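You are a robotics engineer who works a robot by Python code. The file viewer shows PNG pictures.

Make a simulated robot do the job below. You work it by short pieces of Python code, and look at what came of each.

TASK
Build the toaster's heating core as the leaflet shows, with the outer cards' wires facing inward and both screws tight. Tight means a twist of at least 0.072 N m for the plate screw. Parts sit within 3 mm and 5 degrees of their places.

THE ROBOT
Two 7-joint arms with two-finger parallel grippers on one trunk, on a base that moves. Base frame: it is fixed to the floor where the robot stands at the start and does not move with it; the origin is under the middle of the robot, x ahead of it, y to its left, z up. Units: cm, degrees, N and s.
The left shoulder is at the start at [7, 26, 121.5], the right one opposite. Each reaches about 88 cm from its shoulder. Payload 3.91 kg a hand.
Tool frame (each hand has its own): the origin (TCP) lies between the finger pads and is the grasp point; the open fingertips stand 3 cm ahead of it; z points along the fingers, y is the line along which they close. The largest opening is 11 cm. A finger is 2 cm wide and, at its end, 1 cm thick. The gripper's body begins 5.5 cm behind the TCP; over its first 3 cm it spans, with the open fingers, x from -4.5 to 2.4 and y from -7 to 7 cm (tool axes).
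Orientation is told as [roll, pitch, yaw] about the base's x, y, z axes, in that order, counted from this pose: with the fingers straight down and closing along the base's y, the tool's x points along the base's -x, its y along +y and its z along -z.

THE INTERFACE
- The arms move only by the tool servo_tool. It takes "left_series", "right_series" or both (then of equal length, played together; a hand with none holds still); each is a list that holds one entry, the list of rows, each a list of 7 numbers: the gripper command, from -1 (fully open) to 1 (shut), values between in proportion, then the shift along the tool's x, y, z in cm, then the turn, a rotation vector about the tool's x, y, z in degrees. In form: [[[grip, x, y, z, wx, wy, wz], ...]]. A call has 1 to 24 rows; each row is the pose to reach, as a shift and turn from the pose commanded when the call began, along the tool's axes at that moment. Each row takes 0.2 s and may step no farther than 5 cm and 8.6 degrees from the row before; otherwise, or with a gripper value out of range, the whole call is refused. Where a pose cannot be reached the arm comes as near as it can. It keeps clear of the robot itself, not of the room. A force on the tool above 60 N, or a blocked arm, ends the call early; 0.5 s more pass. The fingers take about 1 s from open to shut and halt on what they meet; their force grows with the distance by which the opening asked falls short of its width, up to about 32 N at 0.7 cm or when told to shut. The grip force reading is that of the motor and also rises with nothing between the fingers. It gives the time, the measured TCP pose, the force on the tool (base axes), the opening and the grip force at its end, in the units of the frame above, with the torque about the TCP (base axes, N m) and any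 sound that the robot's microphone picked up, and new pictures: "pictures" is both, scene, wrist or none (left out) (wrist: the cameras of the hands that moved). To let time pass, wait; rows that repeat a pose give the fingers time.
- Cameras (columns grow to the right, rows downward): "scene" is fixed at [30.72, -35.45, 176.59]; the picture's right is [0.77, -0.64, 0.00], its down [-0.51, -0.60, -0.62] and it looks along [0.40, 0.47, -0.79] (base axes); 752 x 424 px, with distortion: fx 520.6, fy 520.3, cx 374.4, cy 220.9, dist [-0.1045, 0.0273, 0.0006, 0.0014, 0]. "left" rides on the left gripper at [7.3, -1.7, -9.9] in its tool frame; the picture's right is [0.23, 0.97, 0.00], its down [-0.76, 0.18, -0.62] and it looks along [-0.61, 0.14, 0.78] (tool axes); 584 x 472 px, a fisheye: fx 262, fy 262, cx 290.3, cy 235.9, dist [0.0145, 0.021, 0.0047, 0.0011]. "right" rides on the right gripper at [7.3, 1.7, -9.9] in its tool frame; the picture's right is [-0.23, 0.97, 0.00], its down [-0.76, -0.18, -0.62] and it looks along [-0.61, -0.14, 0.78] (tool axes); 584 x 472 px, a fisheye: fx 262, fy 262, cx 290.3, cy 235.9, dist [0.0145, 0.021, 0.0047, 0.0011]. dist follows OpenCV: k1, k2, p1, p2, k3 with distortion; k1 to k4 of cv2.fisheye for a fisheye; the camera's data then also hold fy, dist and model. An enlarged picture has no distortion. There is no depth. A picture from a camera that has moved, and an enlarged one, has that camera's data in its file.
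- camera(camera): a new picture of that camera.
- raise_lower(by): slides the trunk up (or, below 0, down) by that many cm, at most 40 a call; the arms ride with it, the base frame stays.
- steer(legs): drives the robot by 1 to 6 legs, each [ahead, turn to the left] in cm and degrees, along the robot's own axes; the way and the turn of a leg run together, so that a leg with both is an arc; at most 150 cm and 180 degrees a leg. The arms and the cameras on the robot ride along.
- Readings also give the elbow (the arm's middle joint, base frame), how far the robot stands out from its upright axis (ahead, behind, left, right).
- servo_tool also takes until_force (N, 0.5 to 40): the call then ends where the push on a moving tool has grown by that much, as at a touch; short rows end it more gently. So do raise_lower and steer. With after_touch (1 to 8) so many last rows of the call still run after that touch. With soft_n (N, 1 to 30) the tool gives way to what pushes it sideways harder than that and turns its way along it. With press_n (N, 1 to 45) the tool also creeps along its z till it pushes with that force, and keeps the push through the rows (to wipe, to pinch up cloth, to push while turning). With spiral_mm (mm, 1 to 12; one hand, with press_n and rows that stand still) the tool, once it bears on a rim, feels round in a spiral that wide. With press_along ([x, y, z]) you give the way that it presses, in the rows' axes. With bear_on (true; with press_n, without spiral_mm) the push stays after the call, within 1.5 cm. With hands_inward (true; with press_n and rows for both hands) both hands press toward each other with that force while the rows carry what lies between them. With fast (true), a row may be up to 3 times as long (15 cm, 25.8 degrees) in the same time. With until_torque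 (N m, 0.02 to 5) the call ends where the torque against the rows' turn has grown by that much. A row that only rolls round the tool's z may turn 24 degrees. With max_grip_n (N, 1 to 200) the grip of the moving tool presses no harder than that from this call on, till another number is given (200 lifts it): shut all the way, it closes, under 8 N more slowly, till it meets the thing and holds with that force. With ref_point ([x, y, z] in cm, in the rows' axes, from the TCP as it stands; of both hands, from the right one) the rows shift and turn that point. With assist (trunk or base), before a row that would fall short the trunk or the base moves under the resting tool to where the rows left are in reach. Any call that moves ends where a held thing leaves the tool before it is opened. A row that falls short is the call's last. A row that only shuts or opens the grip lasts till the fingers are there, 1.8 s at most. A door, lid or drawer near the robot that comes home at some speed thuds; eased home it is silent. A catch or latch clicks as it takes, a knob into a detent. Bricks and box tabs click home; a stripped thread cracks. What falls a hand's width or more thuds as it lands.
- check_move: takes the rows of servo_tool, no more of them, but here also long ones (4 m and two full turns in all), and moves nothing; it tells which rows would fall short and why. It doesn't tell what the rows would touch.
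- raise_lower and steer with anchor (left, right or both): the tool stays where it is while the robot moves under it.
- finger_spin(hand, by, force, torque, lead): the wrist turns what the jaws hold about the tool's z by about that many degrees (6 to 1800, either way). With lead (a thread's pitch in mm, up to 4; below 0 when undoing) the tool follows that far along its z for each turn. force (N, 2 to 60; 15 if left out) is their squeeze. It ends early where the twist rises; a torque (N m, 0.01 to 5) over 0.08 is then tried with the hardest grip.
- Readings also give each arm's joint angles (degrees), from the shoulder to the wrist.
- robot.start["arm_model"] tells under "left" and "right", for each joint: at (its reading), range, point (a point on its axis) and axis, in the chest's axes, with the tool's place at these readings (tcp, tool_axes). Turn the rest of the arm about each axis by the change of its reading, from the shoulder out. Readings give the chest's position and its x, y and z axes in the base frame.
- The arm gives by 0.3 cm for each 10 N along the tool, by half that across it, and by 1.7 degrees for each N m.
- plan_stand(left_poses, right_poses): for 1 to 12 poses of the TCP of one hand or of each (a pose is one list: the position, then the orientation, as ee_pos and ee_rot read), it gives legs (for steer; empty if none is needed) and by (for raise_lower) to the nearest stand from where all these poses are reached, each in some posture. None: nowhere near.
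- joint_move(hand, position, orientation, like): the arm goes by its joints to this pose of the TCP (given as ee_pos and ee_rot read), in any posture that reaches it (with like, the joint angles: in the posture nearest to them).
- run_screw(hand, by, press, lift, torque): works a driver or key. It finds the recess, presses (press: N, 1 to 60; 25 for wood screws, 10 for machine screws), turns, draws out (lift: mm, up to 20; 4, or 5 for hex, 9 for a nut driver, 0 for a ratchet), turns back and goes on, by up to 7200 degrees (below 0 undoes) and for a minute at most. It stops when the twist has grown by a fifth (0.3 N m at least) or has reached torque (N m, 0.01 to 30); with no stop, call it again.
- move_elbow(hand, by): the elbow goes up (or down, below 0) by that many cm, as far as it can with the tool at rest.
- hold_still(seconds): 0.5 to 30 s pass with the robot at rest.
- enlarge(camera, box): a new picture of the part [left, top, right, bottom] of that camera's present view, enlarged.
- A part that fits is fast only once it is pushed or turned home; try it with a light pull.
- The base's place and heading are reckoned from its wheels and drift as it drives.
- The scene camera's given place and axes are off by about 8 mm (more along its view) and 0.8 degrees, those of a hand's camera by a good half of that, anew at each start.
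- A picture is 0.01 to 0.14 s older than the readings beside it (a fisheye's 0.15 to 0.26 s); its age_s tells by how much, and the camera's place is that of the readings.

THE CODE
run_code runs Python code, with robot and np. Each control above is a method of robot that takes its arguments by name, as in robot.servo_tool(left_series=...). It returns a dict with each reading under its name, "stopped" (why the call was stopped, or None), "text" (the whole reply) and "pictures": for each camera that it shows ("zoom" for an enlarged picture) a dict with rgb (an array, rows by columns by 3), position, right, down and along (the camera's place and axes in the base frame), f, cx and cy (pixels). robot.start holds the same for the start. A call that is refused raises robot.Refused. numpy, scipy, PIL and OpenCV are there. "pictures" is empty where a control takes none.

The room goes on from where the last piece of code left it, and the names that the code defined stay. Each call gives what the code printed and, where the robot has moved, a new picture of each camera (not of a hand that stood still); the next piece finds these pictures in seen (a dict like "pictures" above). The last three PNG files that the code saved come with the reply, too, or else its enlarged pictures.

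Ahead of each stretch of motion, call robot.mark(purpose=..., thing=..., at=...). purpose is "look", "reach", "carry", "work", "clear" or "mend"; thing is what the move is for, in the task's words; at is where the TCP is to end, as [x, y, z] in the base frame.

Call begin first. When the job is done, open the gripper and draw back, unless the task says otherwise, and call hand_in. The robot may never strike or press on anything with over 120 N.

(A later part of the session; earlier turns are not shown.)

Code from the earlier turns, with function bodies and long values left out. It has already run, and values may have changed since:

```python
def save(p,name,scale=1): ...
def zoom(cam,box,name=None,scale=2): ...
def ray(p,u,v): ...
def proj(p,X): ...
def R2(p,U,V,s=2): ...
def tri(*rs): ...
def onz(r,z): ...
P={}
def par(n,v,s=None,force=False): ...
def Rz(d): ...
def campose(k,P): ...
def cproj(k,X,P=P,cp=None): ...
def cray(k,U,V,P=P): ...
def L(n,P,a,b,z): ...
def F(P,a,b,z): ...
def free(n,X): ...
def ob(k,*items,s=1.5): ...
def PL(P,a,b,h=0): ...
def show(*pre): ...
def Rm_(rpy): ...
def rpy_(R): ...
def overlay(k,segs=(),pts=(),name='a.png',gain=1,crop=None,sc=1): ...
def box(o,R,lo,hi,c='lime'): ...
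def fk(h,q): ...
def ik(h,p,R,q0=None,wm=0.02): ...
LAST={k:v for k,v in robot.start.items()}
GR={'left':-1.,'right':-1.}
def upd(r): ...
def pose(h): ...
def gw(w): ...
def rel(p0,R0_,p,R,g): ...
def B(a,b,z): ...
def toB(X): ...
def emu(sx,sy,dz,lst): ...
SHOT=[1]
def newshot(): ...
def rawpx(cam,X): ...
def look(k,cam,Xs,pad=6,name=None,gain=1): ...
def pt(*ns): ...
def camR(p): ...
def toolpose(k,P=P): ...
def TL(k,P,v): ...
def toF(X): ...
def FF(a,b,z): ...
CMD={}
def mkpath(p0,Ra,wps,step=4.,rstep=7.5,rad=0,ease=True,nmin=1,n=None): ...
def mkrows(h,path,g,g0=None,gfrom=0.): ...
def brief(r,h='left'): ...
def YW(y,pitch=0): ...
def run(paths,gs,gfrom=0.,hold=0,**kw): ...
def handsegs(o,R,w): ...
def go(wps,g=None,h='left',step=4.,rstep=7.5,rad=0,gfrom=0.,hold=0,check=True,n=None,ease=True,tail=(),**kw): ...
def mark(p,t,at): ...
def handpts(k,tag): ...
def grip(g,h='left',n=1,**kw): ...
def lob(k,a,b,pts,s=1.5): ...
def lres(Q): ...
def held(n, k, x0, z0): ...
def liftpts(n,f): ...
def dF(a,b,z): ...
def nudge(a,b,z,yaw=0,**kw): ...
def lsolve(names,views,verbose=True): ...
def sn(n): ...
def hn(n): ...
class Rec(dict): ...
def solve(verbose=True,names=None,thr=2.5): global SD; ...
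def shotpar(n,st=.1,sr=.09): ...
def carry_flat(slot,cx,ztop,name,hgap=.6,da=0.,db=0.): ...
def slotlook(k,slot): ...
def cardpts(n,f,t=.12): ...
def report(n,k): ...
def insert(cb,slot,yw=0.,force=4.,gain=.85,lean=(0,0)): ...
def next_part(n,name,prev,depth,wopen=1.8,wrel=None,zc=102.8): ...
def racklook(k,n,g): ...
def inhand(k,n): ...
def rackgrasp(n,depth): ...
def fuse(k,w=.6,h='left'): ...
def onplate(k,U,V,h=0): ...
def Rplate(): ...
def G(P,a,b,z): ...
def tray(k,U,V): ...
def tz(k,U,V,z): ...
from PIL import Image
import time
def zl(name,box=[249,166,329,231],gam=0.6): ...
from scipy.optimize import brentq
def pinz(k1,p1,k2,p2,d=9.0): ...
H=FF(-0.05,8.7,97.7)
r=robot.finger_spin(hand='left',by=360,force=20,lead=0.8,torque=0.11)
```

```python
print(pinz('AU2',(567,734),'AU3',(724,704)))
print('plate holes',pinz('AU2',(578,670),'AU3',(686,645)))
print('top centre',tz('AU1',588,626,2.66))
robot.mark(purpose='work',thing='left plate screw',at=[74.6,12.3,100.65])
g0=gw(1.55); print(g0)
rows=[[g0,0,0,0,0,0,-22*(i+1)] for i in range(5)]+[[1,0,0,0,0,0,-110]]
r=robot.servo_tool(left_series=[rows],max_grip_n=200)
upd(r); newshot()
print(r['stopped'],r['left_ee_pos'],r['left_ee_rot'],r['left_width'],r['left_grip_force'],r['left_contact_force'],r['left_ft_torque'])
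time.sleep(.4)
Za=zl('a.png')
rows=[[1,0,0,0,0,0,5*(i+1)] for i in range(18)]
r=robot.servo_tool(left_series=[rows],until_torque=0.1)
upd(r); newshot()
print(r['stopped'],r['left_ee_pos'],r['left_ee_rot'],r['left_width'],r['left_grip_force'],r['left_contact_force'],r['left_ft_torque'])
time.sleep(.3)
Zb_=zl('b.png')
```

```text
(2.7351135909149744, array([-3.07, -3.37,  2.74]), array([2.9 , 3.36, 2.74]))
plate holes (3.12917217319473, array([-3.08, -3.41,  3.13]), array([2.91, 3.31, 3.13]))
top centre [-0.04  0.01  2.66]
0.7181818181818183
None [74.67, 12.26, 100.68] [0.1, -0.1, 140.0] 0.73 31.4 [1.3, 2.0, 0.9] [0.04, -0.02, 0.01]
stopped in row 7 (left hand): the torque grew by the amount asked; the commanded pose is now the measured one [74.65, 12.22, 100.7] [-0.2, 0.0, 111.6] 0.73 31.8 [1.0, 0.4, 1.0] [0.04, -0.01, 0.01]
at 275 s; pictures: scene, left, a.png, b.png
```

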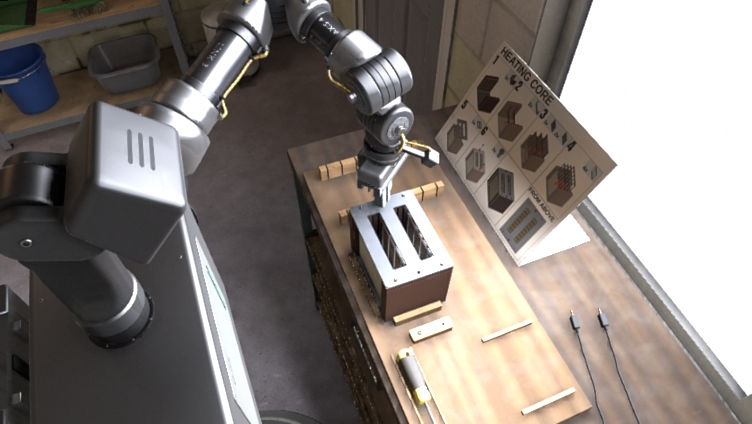

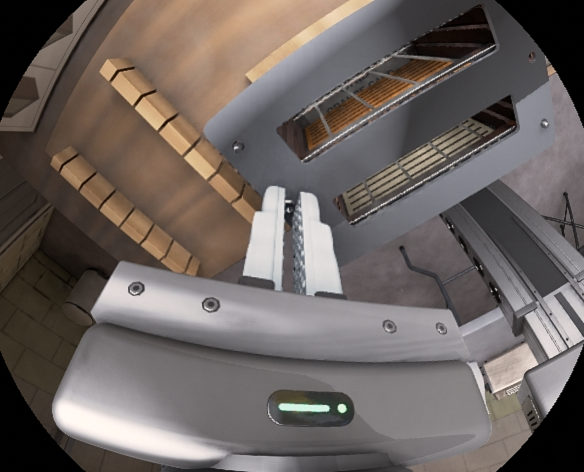

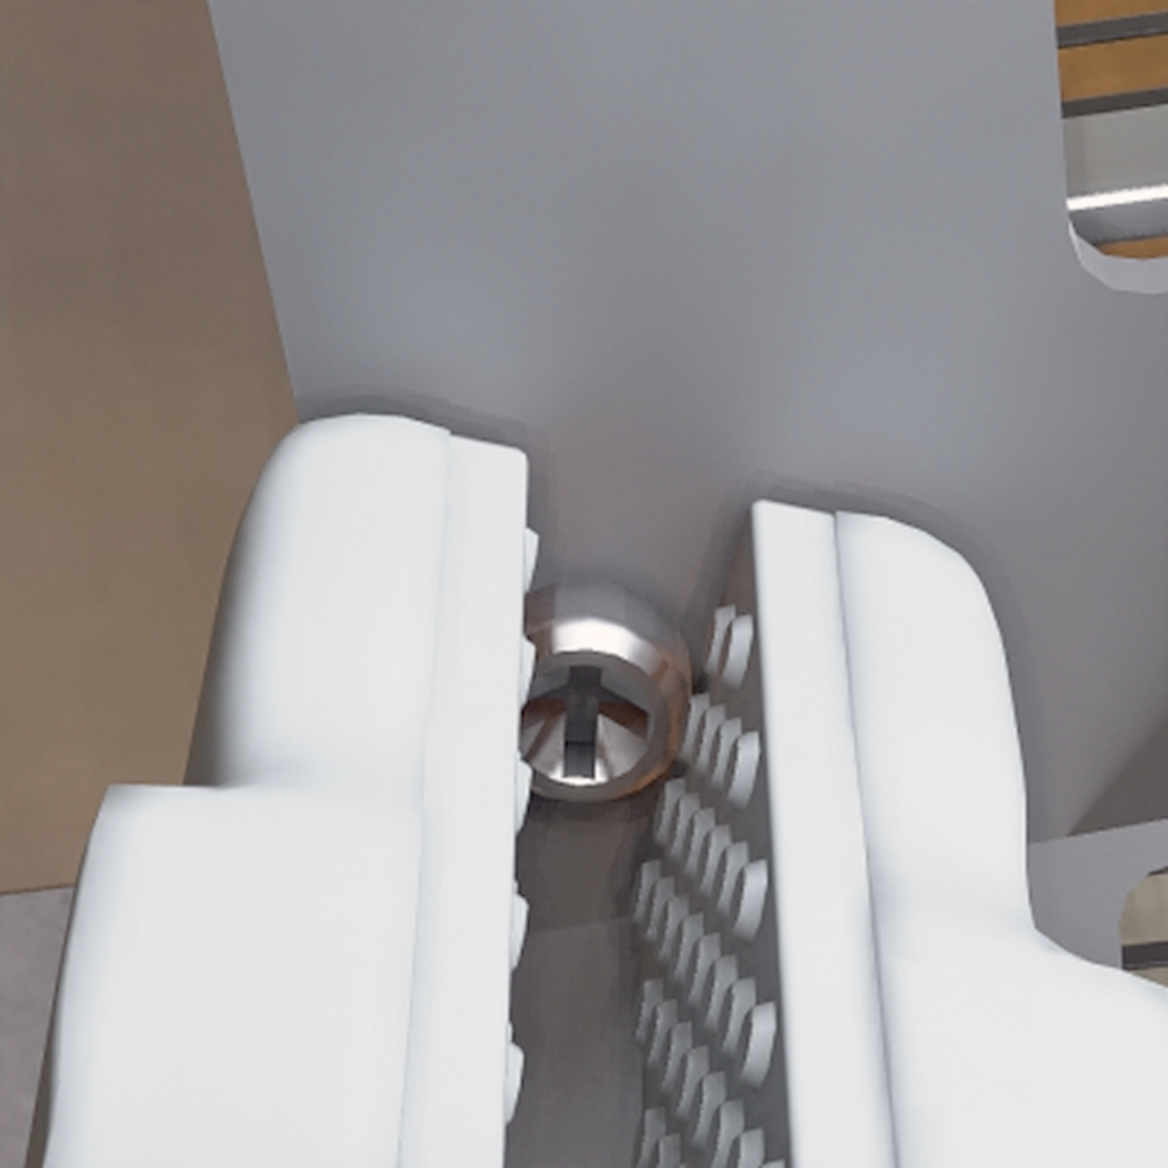

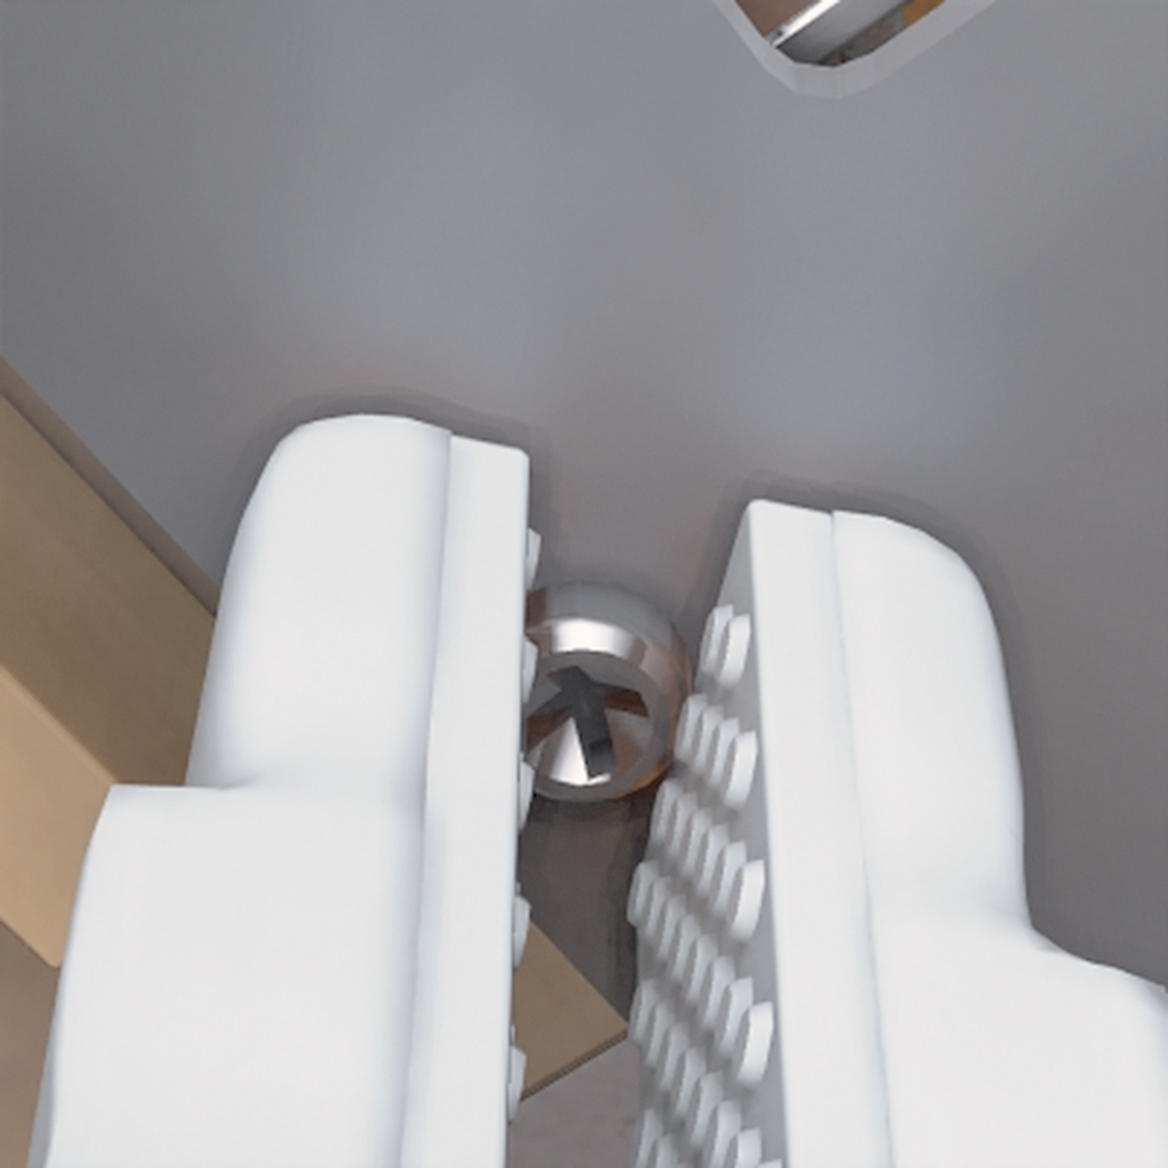

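```python
def bp(Z,U,V,z):
    u=(U+0.5)/2-0.5; v=(V+0.5)/2-0.5
    d=np.array(Z['along'])+np.array(Z['right'])*(u-Z['cx'])/Z['f']+np.array(Z['down'])*(v-Z['cy'])/Z['f']
    p=np.array(Z['position']); return p+d*(z-p[2])/d[2]
def ang(Z,p,q,z=97.9):
    d=bp(Z,*q,z)-bp(Z,*p,z); return np.degrees(np.arctan2(d[1],d[0])),np.linalg.norm(d)
print(ang(Za,(585,667),(580,779)),ang(Zb_,(564,672),(603,775)))
def crop(Z,name,box=(245,315,345,415),gam=0.5,sc=10):
    im=Z['rgb'].astype(float); im=255*(im/255)**gam
    I=Image.fromarray(im.astype(np.uint8)).crop(box); return I.resize((I.width*sc,I.height*sc),Image.BICUBIC)
A=crop(Za,'',sc=7);Bm=crop(Zb_,'',sc=7)
W=Image.new('RGB',(1400,700)); W.paste(A,(0,0)); W.paste(Bm,(700,0)); W.save('a.png')
```

```text
(np.float64(150.76026705315104), np.float64(0.5304767777721227)) (np.float64(142.48638117368492), np.float64(0.5069141975199181))
at 275 s; pictures: a.png
```

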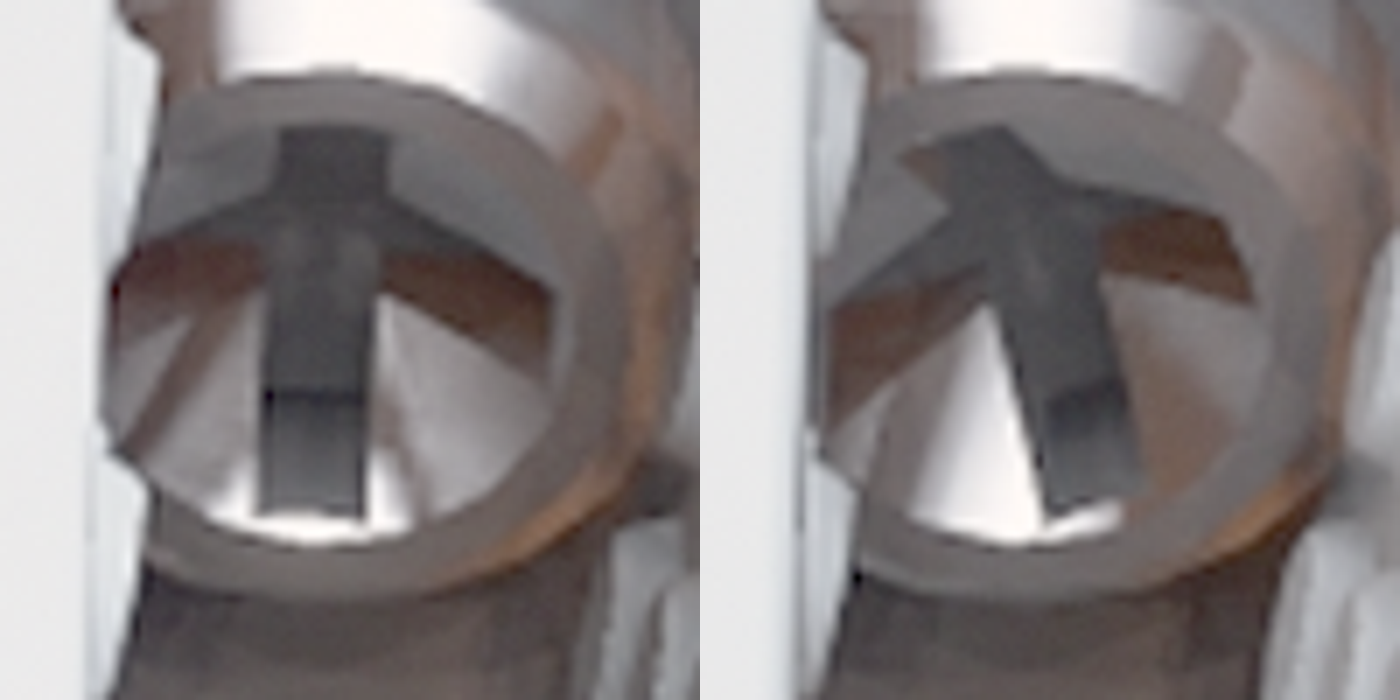

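```python
robot.mark(purpose='work',thing='left plate screw',at=[74.6,12.3,100.65])
rows=[[1,0,0,0,0,0,6*(i+1)] for i in range(10)]
r=robot.servo_tool(left_series=[rows],until_torque=0.12)
upd(r); newshot()
print(r['stopped'],r['left_ee_pos'],r['left_ee_rot'],r['left_width'],r['left_grip_force'],r['left_contact_force'],r['left_ft_torque'],r.get('sound'))
print([l for l in r['text'].split('\n') if 'sound' in l or 'heard' in l])
time.sleep(.3)
Zc=zl('b.png')
crop(Zc,'',sc=10).save('a.png')
```

```text
None [74.56, 12.14, 100.71] [-0.1, -0.2, 51.5] 0.77 32.0 [-2.3, 0.1, -0.5] [0.05, 0.04, 0.03] None
[]
at 279 s; pictures: scene, left, b.png, a.png
```

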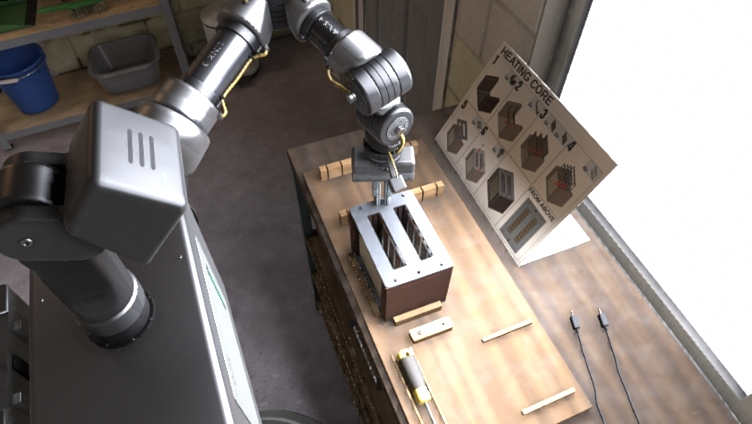

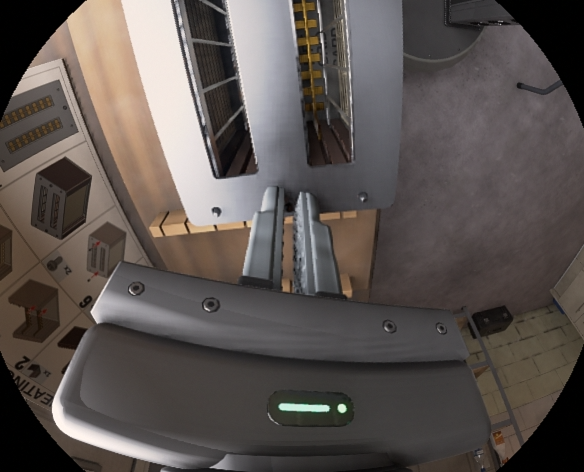

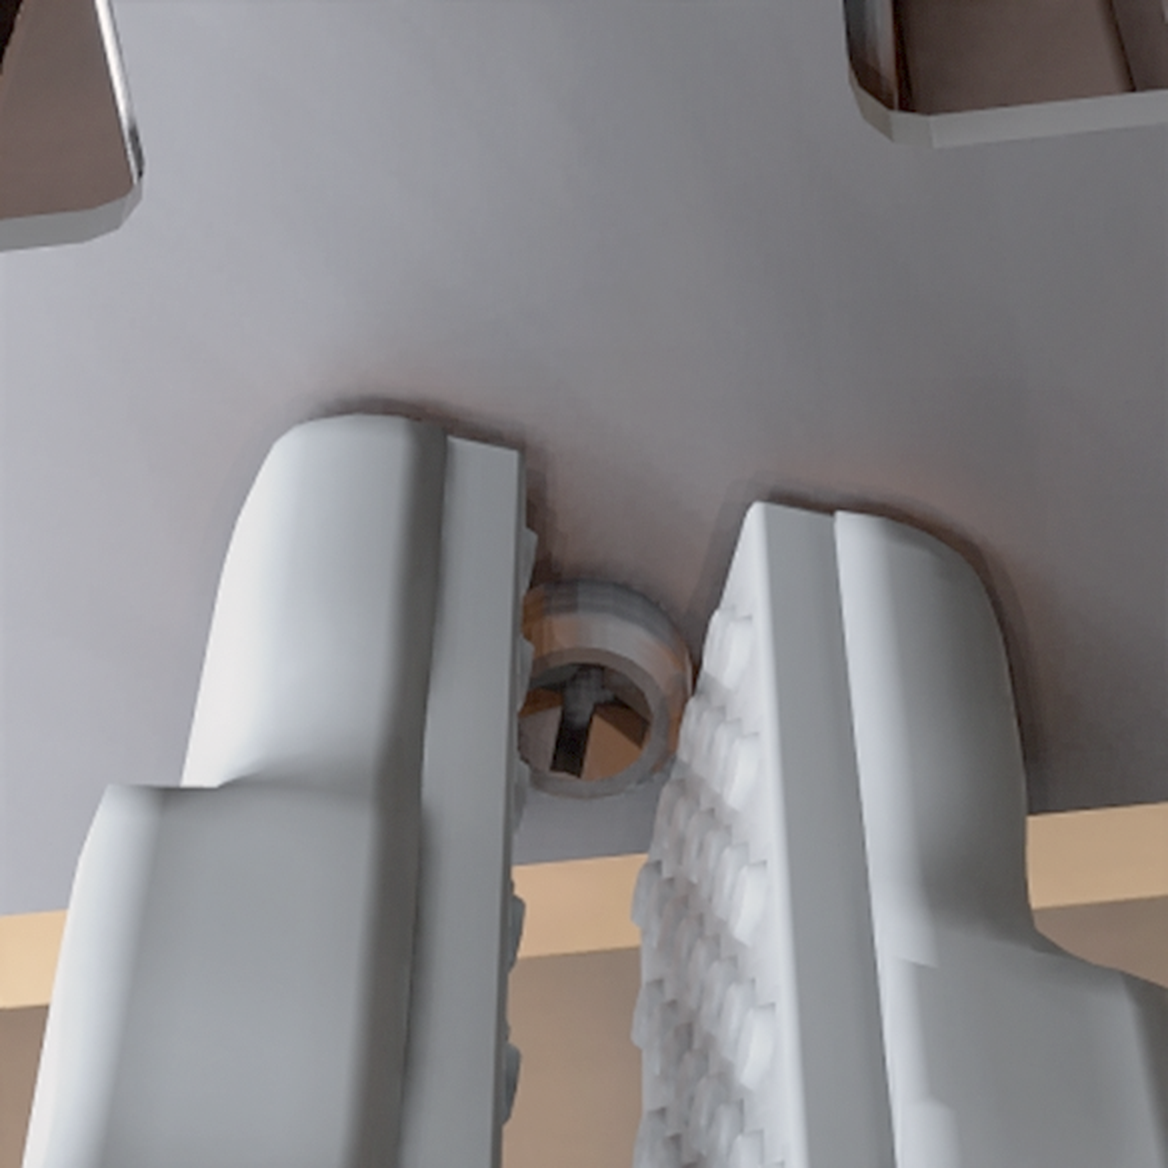

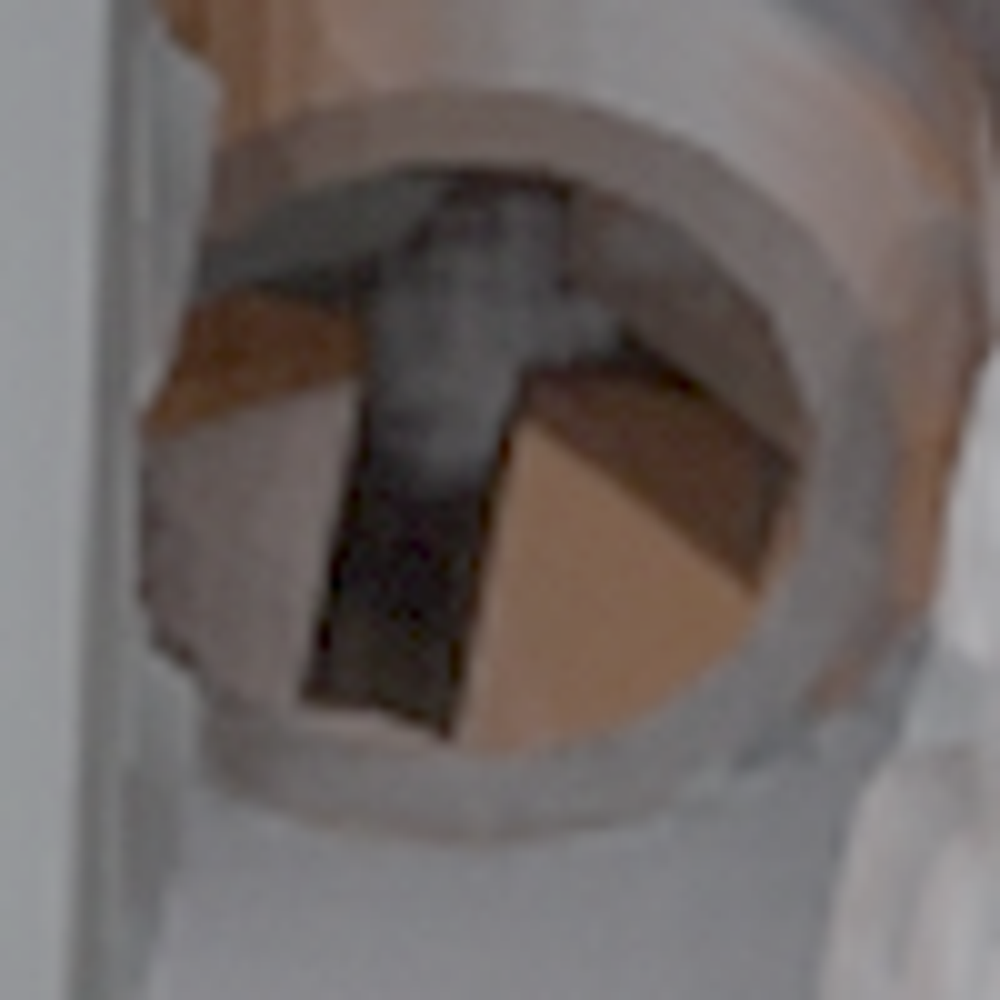

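```python
def c2(x,y,sc,x0=245,y0=315):  # crop coords -> 2x coords
    return ((x+0.5)/sc+x0)*2-0.5, ((y+0.5)/sc+y0)*2-0.5
# far slot's two top-edge corners, near slot's two corners
A=[c2(258,513,7),c2(365,518,7),c2(280,127,7),c2(388,130,7)]
Bq=[c2(1046-700,521,7),c2(1145-700,487,7),c2(897-700,157,7),c2(1005-700,124,7)]
C=[c2(300,700,10),c2(450,737,10),c2(450,178,10),c2(580,195,10)]
for Z,q in [(Za,A),(Zb_,Bq),(Zc,C)]:
    q=np.array(q); print(ang(Z,q[2:].mean(0),q[:2].mean(0)))
# side slot corner check
print(ang(Za,c2(112,290,7),c2(553,292,7)), ang(Zc,c2(165,380,10),c2(800,465,10)))
```

```text
(np.float64(150.09852892670577), np.float64(0.5237025108390678))
(np.float64(143.31156001646366), np.float64(0.5131693154944783))
(np.float64(51.74346382172685), np.float64(0.5149179213490319))
(np.float64(-117.25646265319573), np.float64(0.5048872459718458)) (np.float64(145.63903737124465), np.float64(0.5143532573700467))
at 279 s; pictures: none, as the robot has not moved
```

```python
from scipy.spatial.transform import Rotation as Rot
CMD['left']=(np.array([74.6,12.37,100.55]),YW(51.5)); GR['left']=1.0
print(np.round(YW(51.5),3)); print(np.round(pose('left')[1],3))
Rf=YW(P['Fr']-90)
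def pitchup(R,deg):
    for s in (1,-1):
        Q=R@Rot.from_rotvec([0,s*np.radians(deg),0]).as_matrix()
        if Q[2,0]>R[2,0]: return Q
Rp=pitchup(Rf,1.5)
S2=np.array(pt('scrN')).reshape(-1)[:3]
pg=S2-Rp@np.array([0,0,2.75]); print('grasp',pg,toF(pg))
g18=gw(1.8)
p0,R0=CMD['left']
# call 1: open and rise
robot.mark(purpose='clear',thing='left plate screw',at=[74.6,12.37,102.0])
rows=[[g18,0,0,0,0,0,0],[g18,0,0,-0.5,0,0,0],[g18,0,0,-1.5,0,0,-3]]
r=robot.servo_tool(left_series=[rows]); upd(r)
R1=R0@Rot.from_rotvec([0,0,np.radians(-3)]).as_matrix(); p1=p0+R0@np.array([0,0,-1.5])
CMD['left']=(p1,R1); GR['left']=g18
print(r['stopped'],r['left_ee_pos'],r['left_ee_rot'],r['left_width'])
# call 2: travel, turning 172 deg
p2=np.array([pg[0],pg[1],103.0])
robot.mark(purpose='reach',thing='second plate screw',at=[float(v) for v in pg])
n=23
w=np.array([3,6]+[8.0]*19+[6,3]); th=np.cumsum(w)
s=th/th[-1]
rows=[]
for i in range(n):
    u=s[i]; p=p1+(p2-p1)*u; p[2]=p1[2]+(p2[2]-p1[2])*u+1.5*np.sin(np.pi*u)
    d=R1.T@(p-p1); rows.append([g18,*map(float,d),0,0,float(-th[i])])
c=robot.check_move(left_series=[rows]); print(c['text'][:300])
r=robot.servo_tool(left_series=[rows],until_torque=0.025); upd(r); newshot()
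print(r['stopped'],r['left_ee_pos'],r['left_ee_rot'],r['left_width'],r['left_joint angles'],r['time_s'])
if r['stopped'] is None:
    CMD['left']=(p2,R1@Rot.from_rotvec([0,0,np.radians(-th[-1])]).as_matrix())
    go([(pg+np.array([0,0,7.0]),Rp)],g=g18)
    print(LAST['left_ee_pos'],LAST['left_ee_rot'],CMD['left'][0])
```

```text
[[-0.62 -0.78  0.  ]
 [-0.78  0.62  0.  ]
 [ 0.    0.   -1.  ]]
[[-0.62 -0.78  0.  ]
 [-0.78  0.62  0.  ]
 [-0.   -0.   -1.  ]]
grasp [65.79 -9.25 88.29] [ -1.51 -14.58  88.29]
None [74.66, 12.28, 102.27] [0.0, -0.2, 54.4] 1.76
every row is in reach
None [65.77, -9.46, 103.16] [0.0, 0.4, -135.2] 1.76 [114.4, 8.0, -108.0, 113.1, -67.7, 16.7, 77.5] 286.3
t 287.6 stopped: None | pos [ -1.3  -14.74  95.4 ] rot [-0.1, 1.7, -108.7] F [-0.4, 0.5, 0.5] T [-0.02, 0.0, -0.03] w 1.76 gf 0.1 q [104.8, 5.7, -111.8, 110.4, -67.7, 7.3, 102.6] chest z 122.51
   > left joints allow a turn about the tool's z of: [280.0, -70.0]
[65.94, -9.47, 95.4] [-0.1, 1.7, -108.7] [65.79 -9.25 95.29]
at 288 s; pictures: scene, left
```

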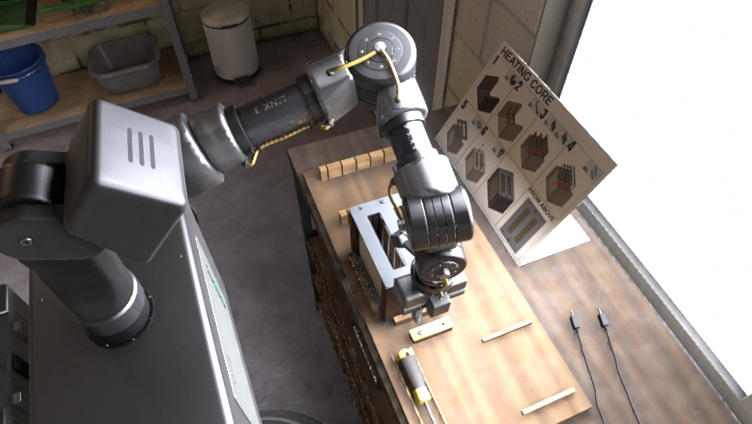

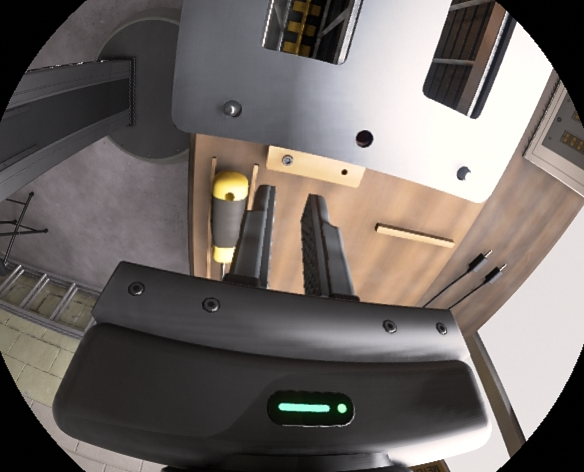

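```python
time.sleep(.4)
look('AV1','left',[S2+np.array([.5,.5,0]),S2-np.array([.5,.5,.4]),np.array(pt('blk')).reshape(-1)[:3]],8,'a.png',1.0)
look('AV2','left',[FF(-4.5,-8.72,97.7),FF(0,-8.72,97.4)],16,'b.png',1.3)
look('AV3','left',[FF(4.5,-8.72,97.7),FF(0,-8.72,97.4)],16,'c.png',1.3)
print(SHOT)
```

```text
[74]
at 288 s; pictures: a.png, b.png, c.png
```

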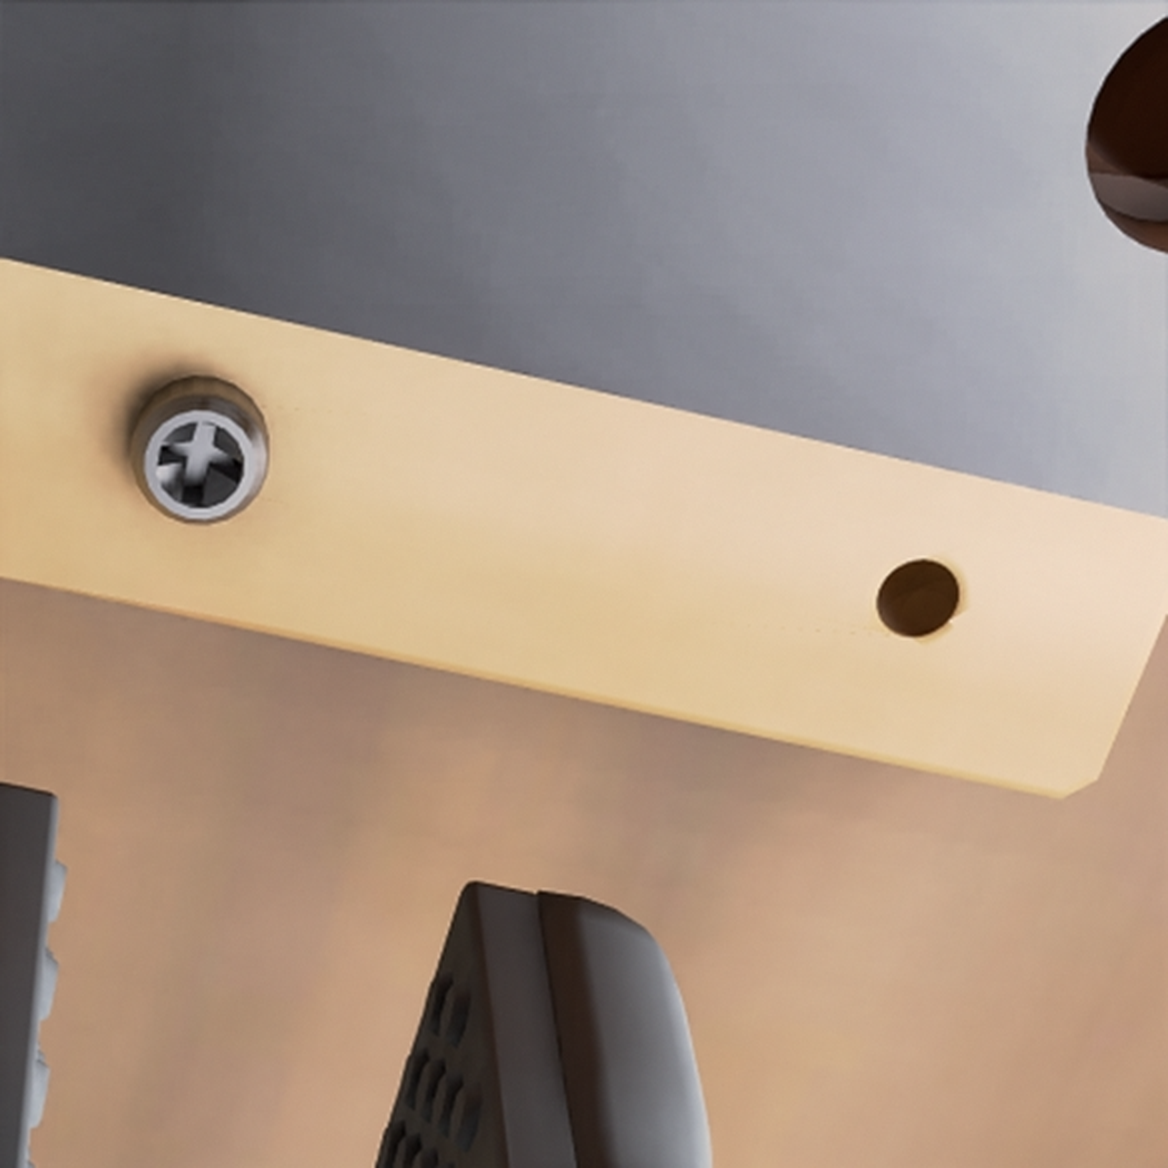

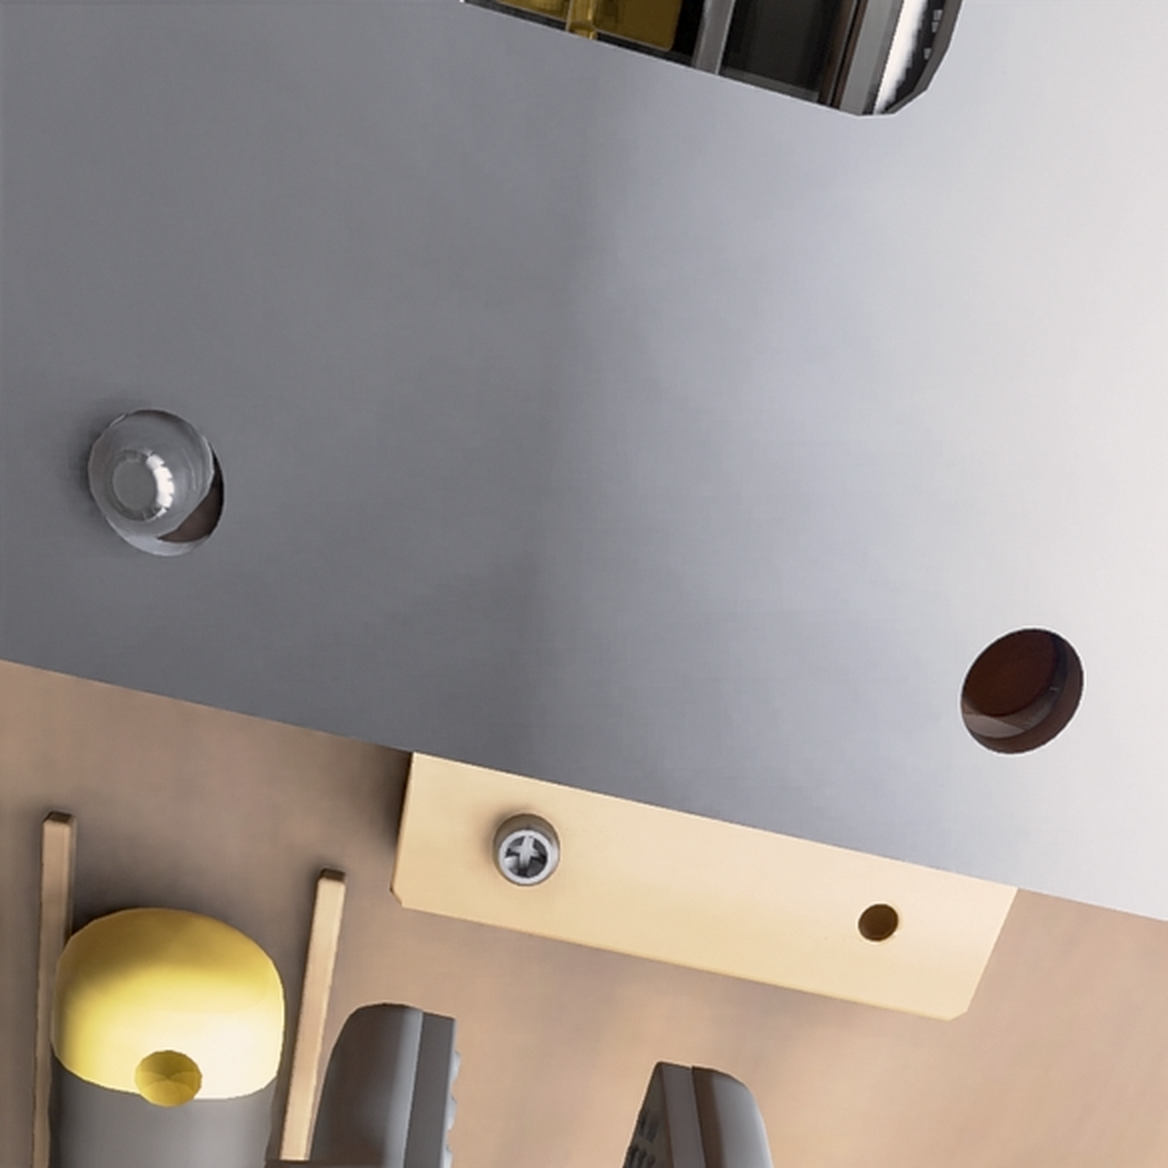

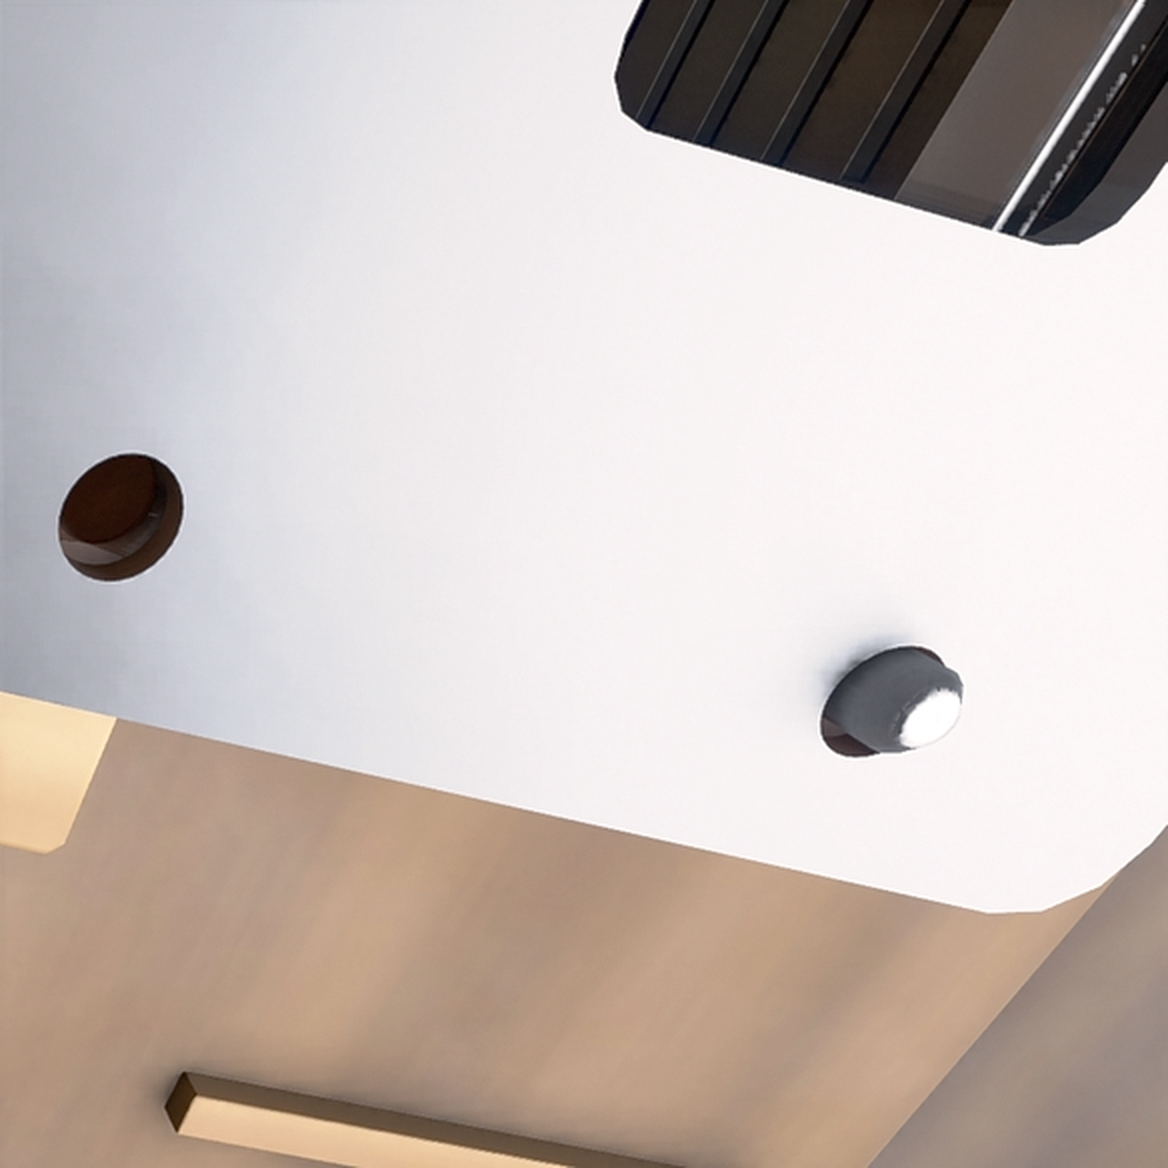

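```python
print(tray('AV1',200,466))
def wray(k,U,V,R):
    o,d=tray(k,U,V); return R@np.array(o),R@np.array(d)
def wz(k,U,V,R,dz):
    o,d=wray(k,U,V,R); return o+d*(dz-o[2])/d[2]
def dFi(v):
    M=np.array([dF(1,0,0),dF(0,1,0),dF(0,0,1)]); return M@v
for pit in (1.5,1.7):
    R=pitchup(Rf,pit)
    f=lambda dz: np.linalg.norm(wz('AV2',135,483,R,dz)-wz('AV3',933,717,R,dz))-9.0
    dz=brentq(f,-2,6); zt=97.78-dz
    pn,pf=wz('AV2',135,483,R,dz),wz('AV3',933,717,R,dz)
    print('pitch',pit,'TCP z',zt,'pins',dFi(pn),dFi(pf),'mid',dFi((pn+pf)/2))
    print('plate hole',dFi(wz('AV2',1022,691,R,97.41-zt)),dFi(wz('AV3',121,517,R,97.41-zt)))
    print('screw top',dFi(wz('AV1',200,466,R,85.57-zt)),'other hole',dFi(wz('AV1',918,598,R,85.12-zt)))
    print('blk corners',dFi(wz('AV1',1062,797,R,85.1-zt)),dFi(wz('AV1',1098,781,R,85.1-zt)))
print(toF(CMD['left'][0]), toF(np.array(pt('scrF')).reshape(-1)[:3]))
```

```text
(array([  7.95,  -1.76, -10.24]), array([-0.37,  0.07,  0.93]))
pitch 1.5 TCP z 95.50736151955023 pins [-3.28  5.99  2.27] [5.72 6.07 2.27] mid [1.22 6.03 2.27]
plate hole [1.24 5.98 1.9 ] [1.24 5.98 1.9 ]
screw top [-0.14  0.15 -9.94] other hole [  4.87   0.19 -10.39]
blk corners [  6.41  -1.   -10.41] [  6.61  -0.82 -10.41]
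pitch 1.7 TCP z 95.48622118064513 pins [-3.28  5.99  2.29] [5.72 6.07 2.29] mid [1.22 6.03 2.29]
plate hole [1.24 5.97 1.92] [1.24 5.98 1.92]
screw top [-0.15  0.2  -9.92] other hole [  4.87   0.23 -10.37]
blk corners [  6.4   -0.95 -10.39] [  6.6   -0.78 -10.39]
[ -1.51 -14.58  95.29] [  3.49 -14.52  85.58]
at 288 s; pictures: none, as the robot has not moved
```

```python
pc=FF(-1.35,-14.69,95.5); CMD['left']=(pc,Rp)
pg=pc+dF(-0.15,0.10,-7.16)
robot.mark(purpose='reach',thing='second plate screw',at=[float(v) for v in pg])
r=go([(pg+np.array([0,0,2.0]),Rp),(pg,Rp)],g=g18,until_force=3)
time.sleep(.4)
look('AW1','left',[S2+np.array(d) for d in [(0.5,0.5,0.2),(-0.5,-0.5,-0.6),(0.5,-0.5,0.2),(-0.5,0.5,-0.6)]],3,'a.png',1.0)
rr=robot.camera(camera='right'); 
look('AW2','right',[FF(-3.2,-7,98.5),FF(-1.5,-14.5,85.5)],10,'b.png',1.0)
```

```text
t 291.3 stopped: stopped in row 3 (left hand): the force on the tool changed by as much as was asked; the commanded pose now lies on the row's line, as far along as the tool got | pos [ -1.58 -14.69  88.44] rot [-0.2, 1.7, -108.9] F [0.1, -0.4, 0.8] T [0.02, 0.0, 0.01] w 1.76 gf 0.0 q [97.0, 4.2, -116.7, 106.6, -64.6, -0.2, 99.9] chest z 122.48
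   > left joints allow a turn about the tool's z of: [280.0, -70.0]
   > stopped in row 3 (left hand): the force on the tool changed by as much as was asked; the commanded pose now lies on the row's line, as far along as the tool got
at 291 s; pictures: scene, left, a.png, b.png
```

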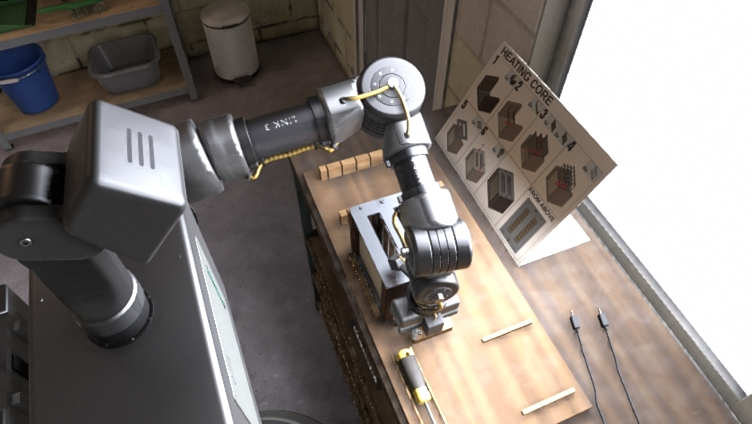

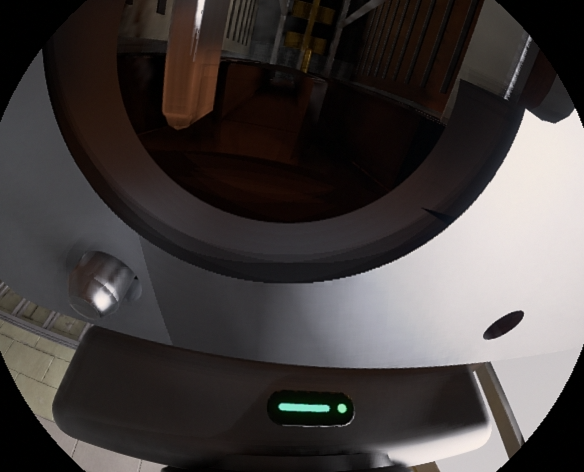

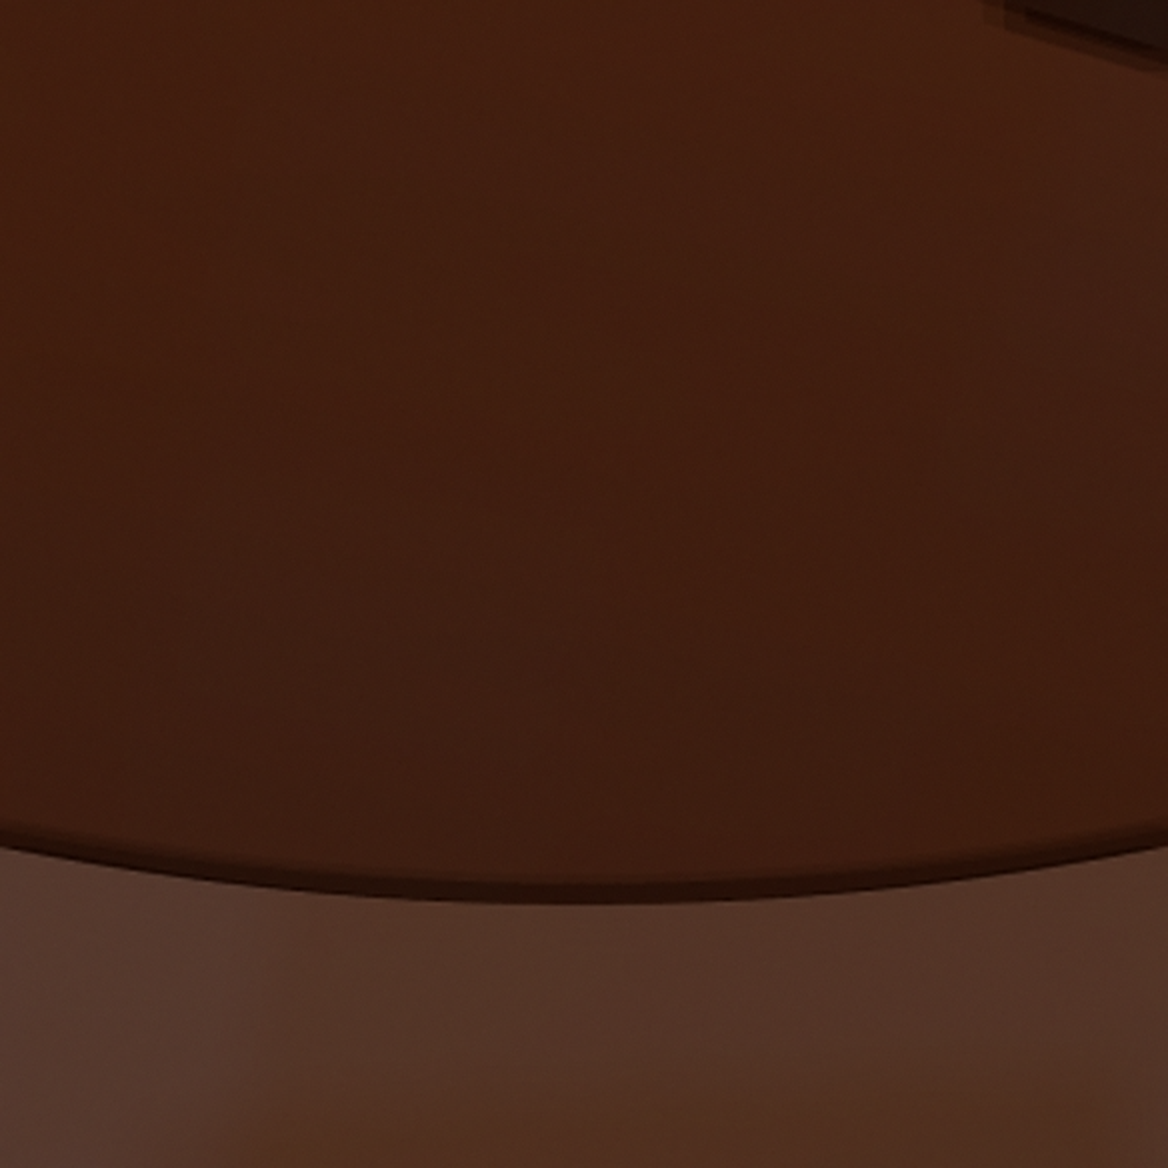

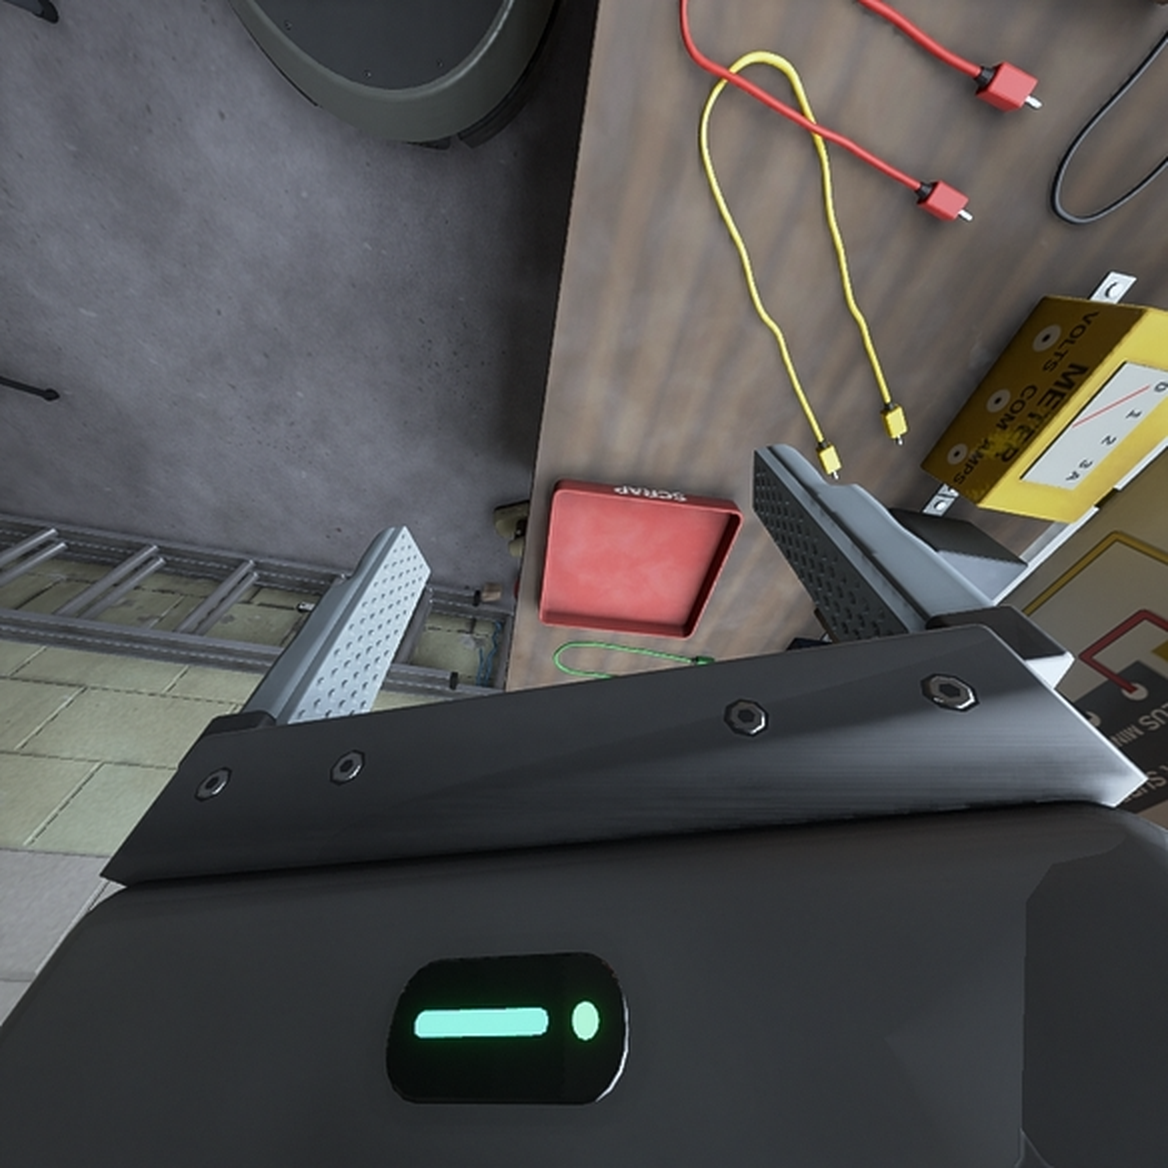

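```python
print(CMD['left'][0],toF(CMD['left'][0]))
look('AW3','scene',[FF(-3.5,-16,85),FF(1,-13,88)],6,'a.png',1.0)
look('AW4','left',[FF(-4.5,-8.72,97.7)],45,'b.png',1.3)
look('AW5','left',[FF(0,-8.72,97.41)],35,'c.png',1.0)
```

```text
[65.7  -9.33 88.44] [ -1.58 -14.69  88.44]
at 291 s; pictures: a.png, b.png, c.png
```

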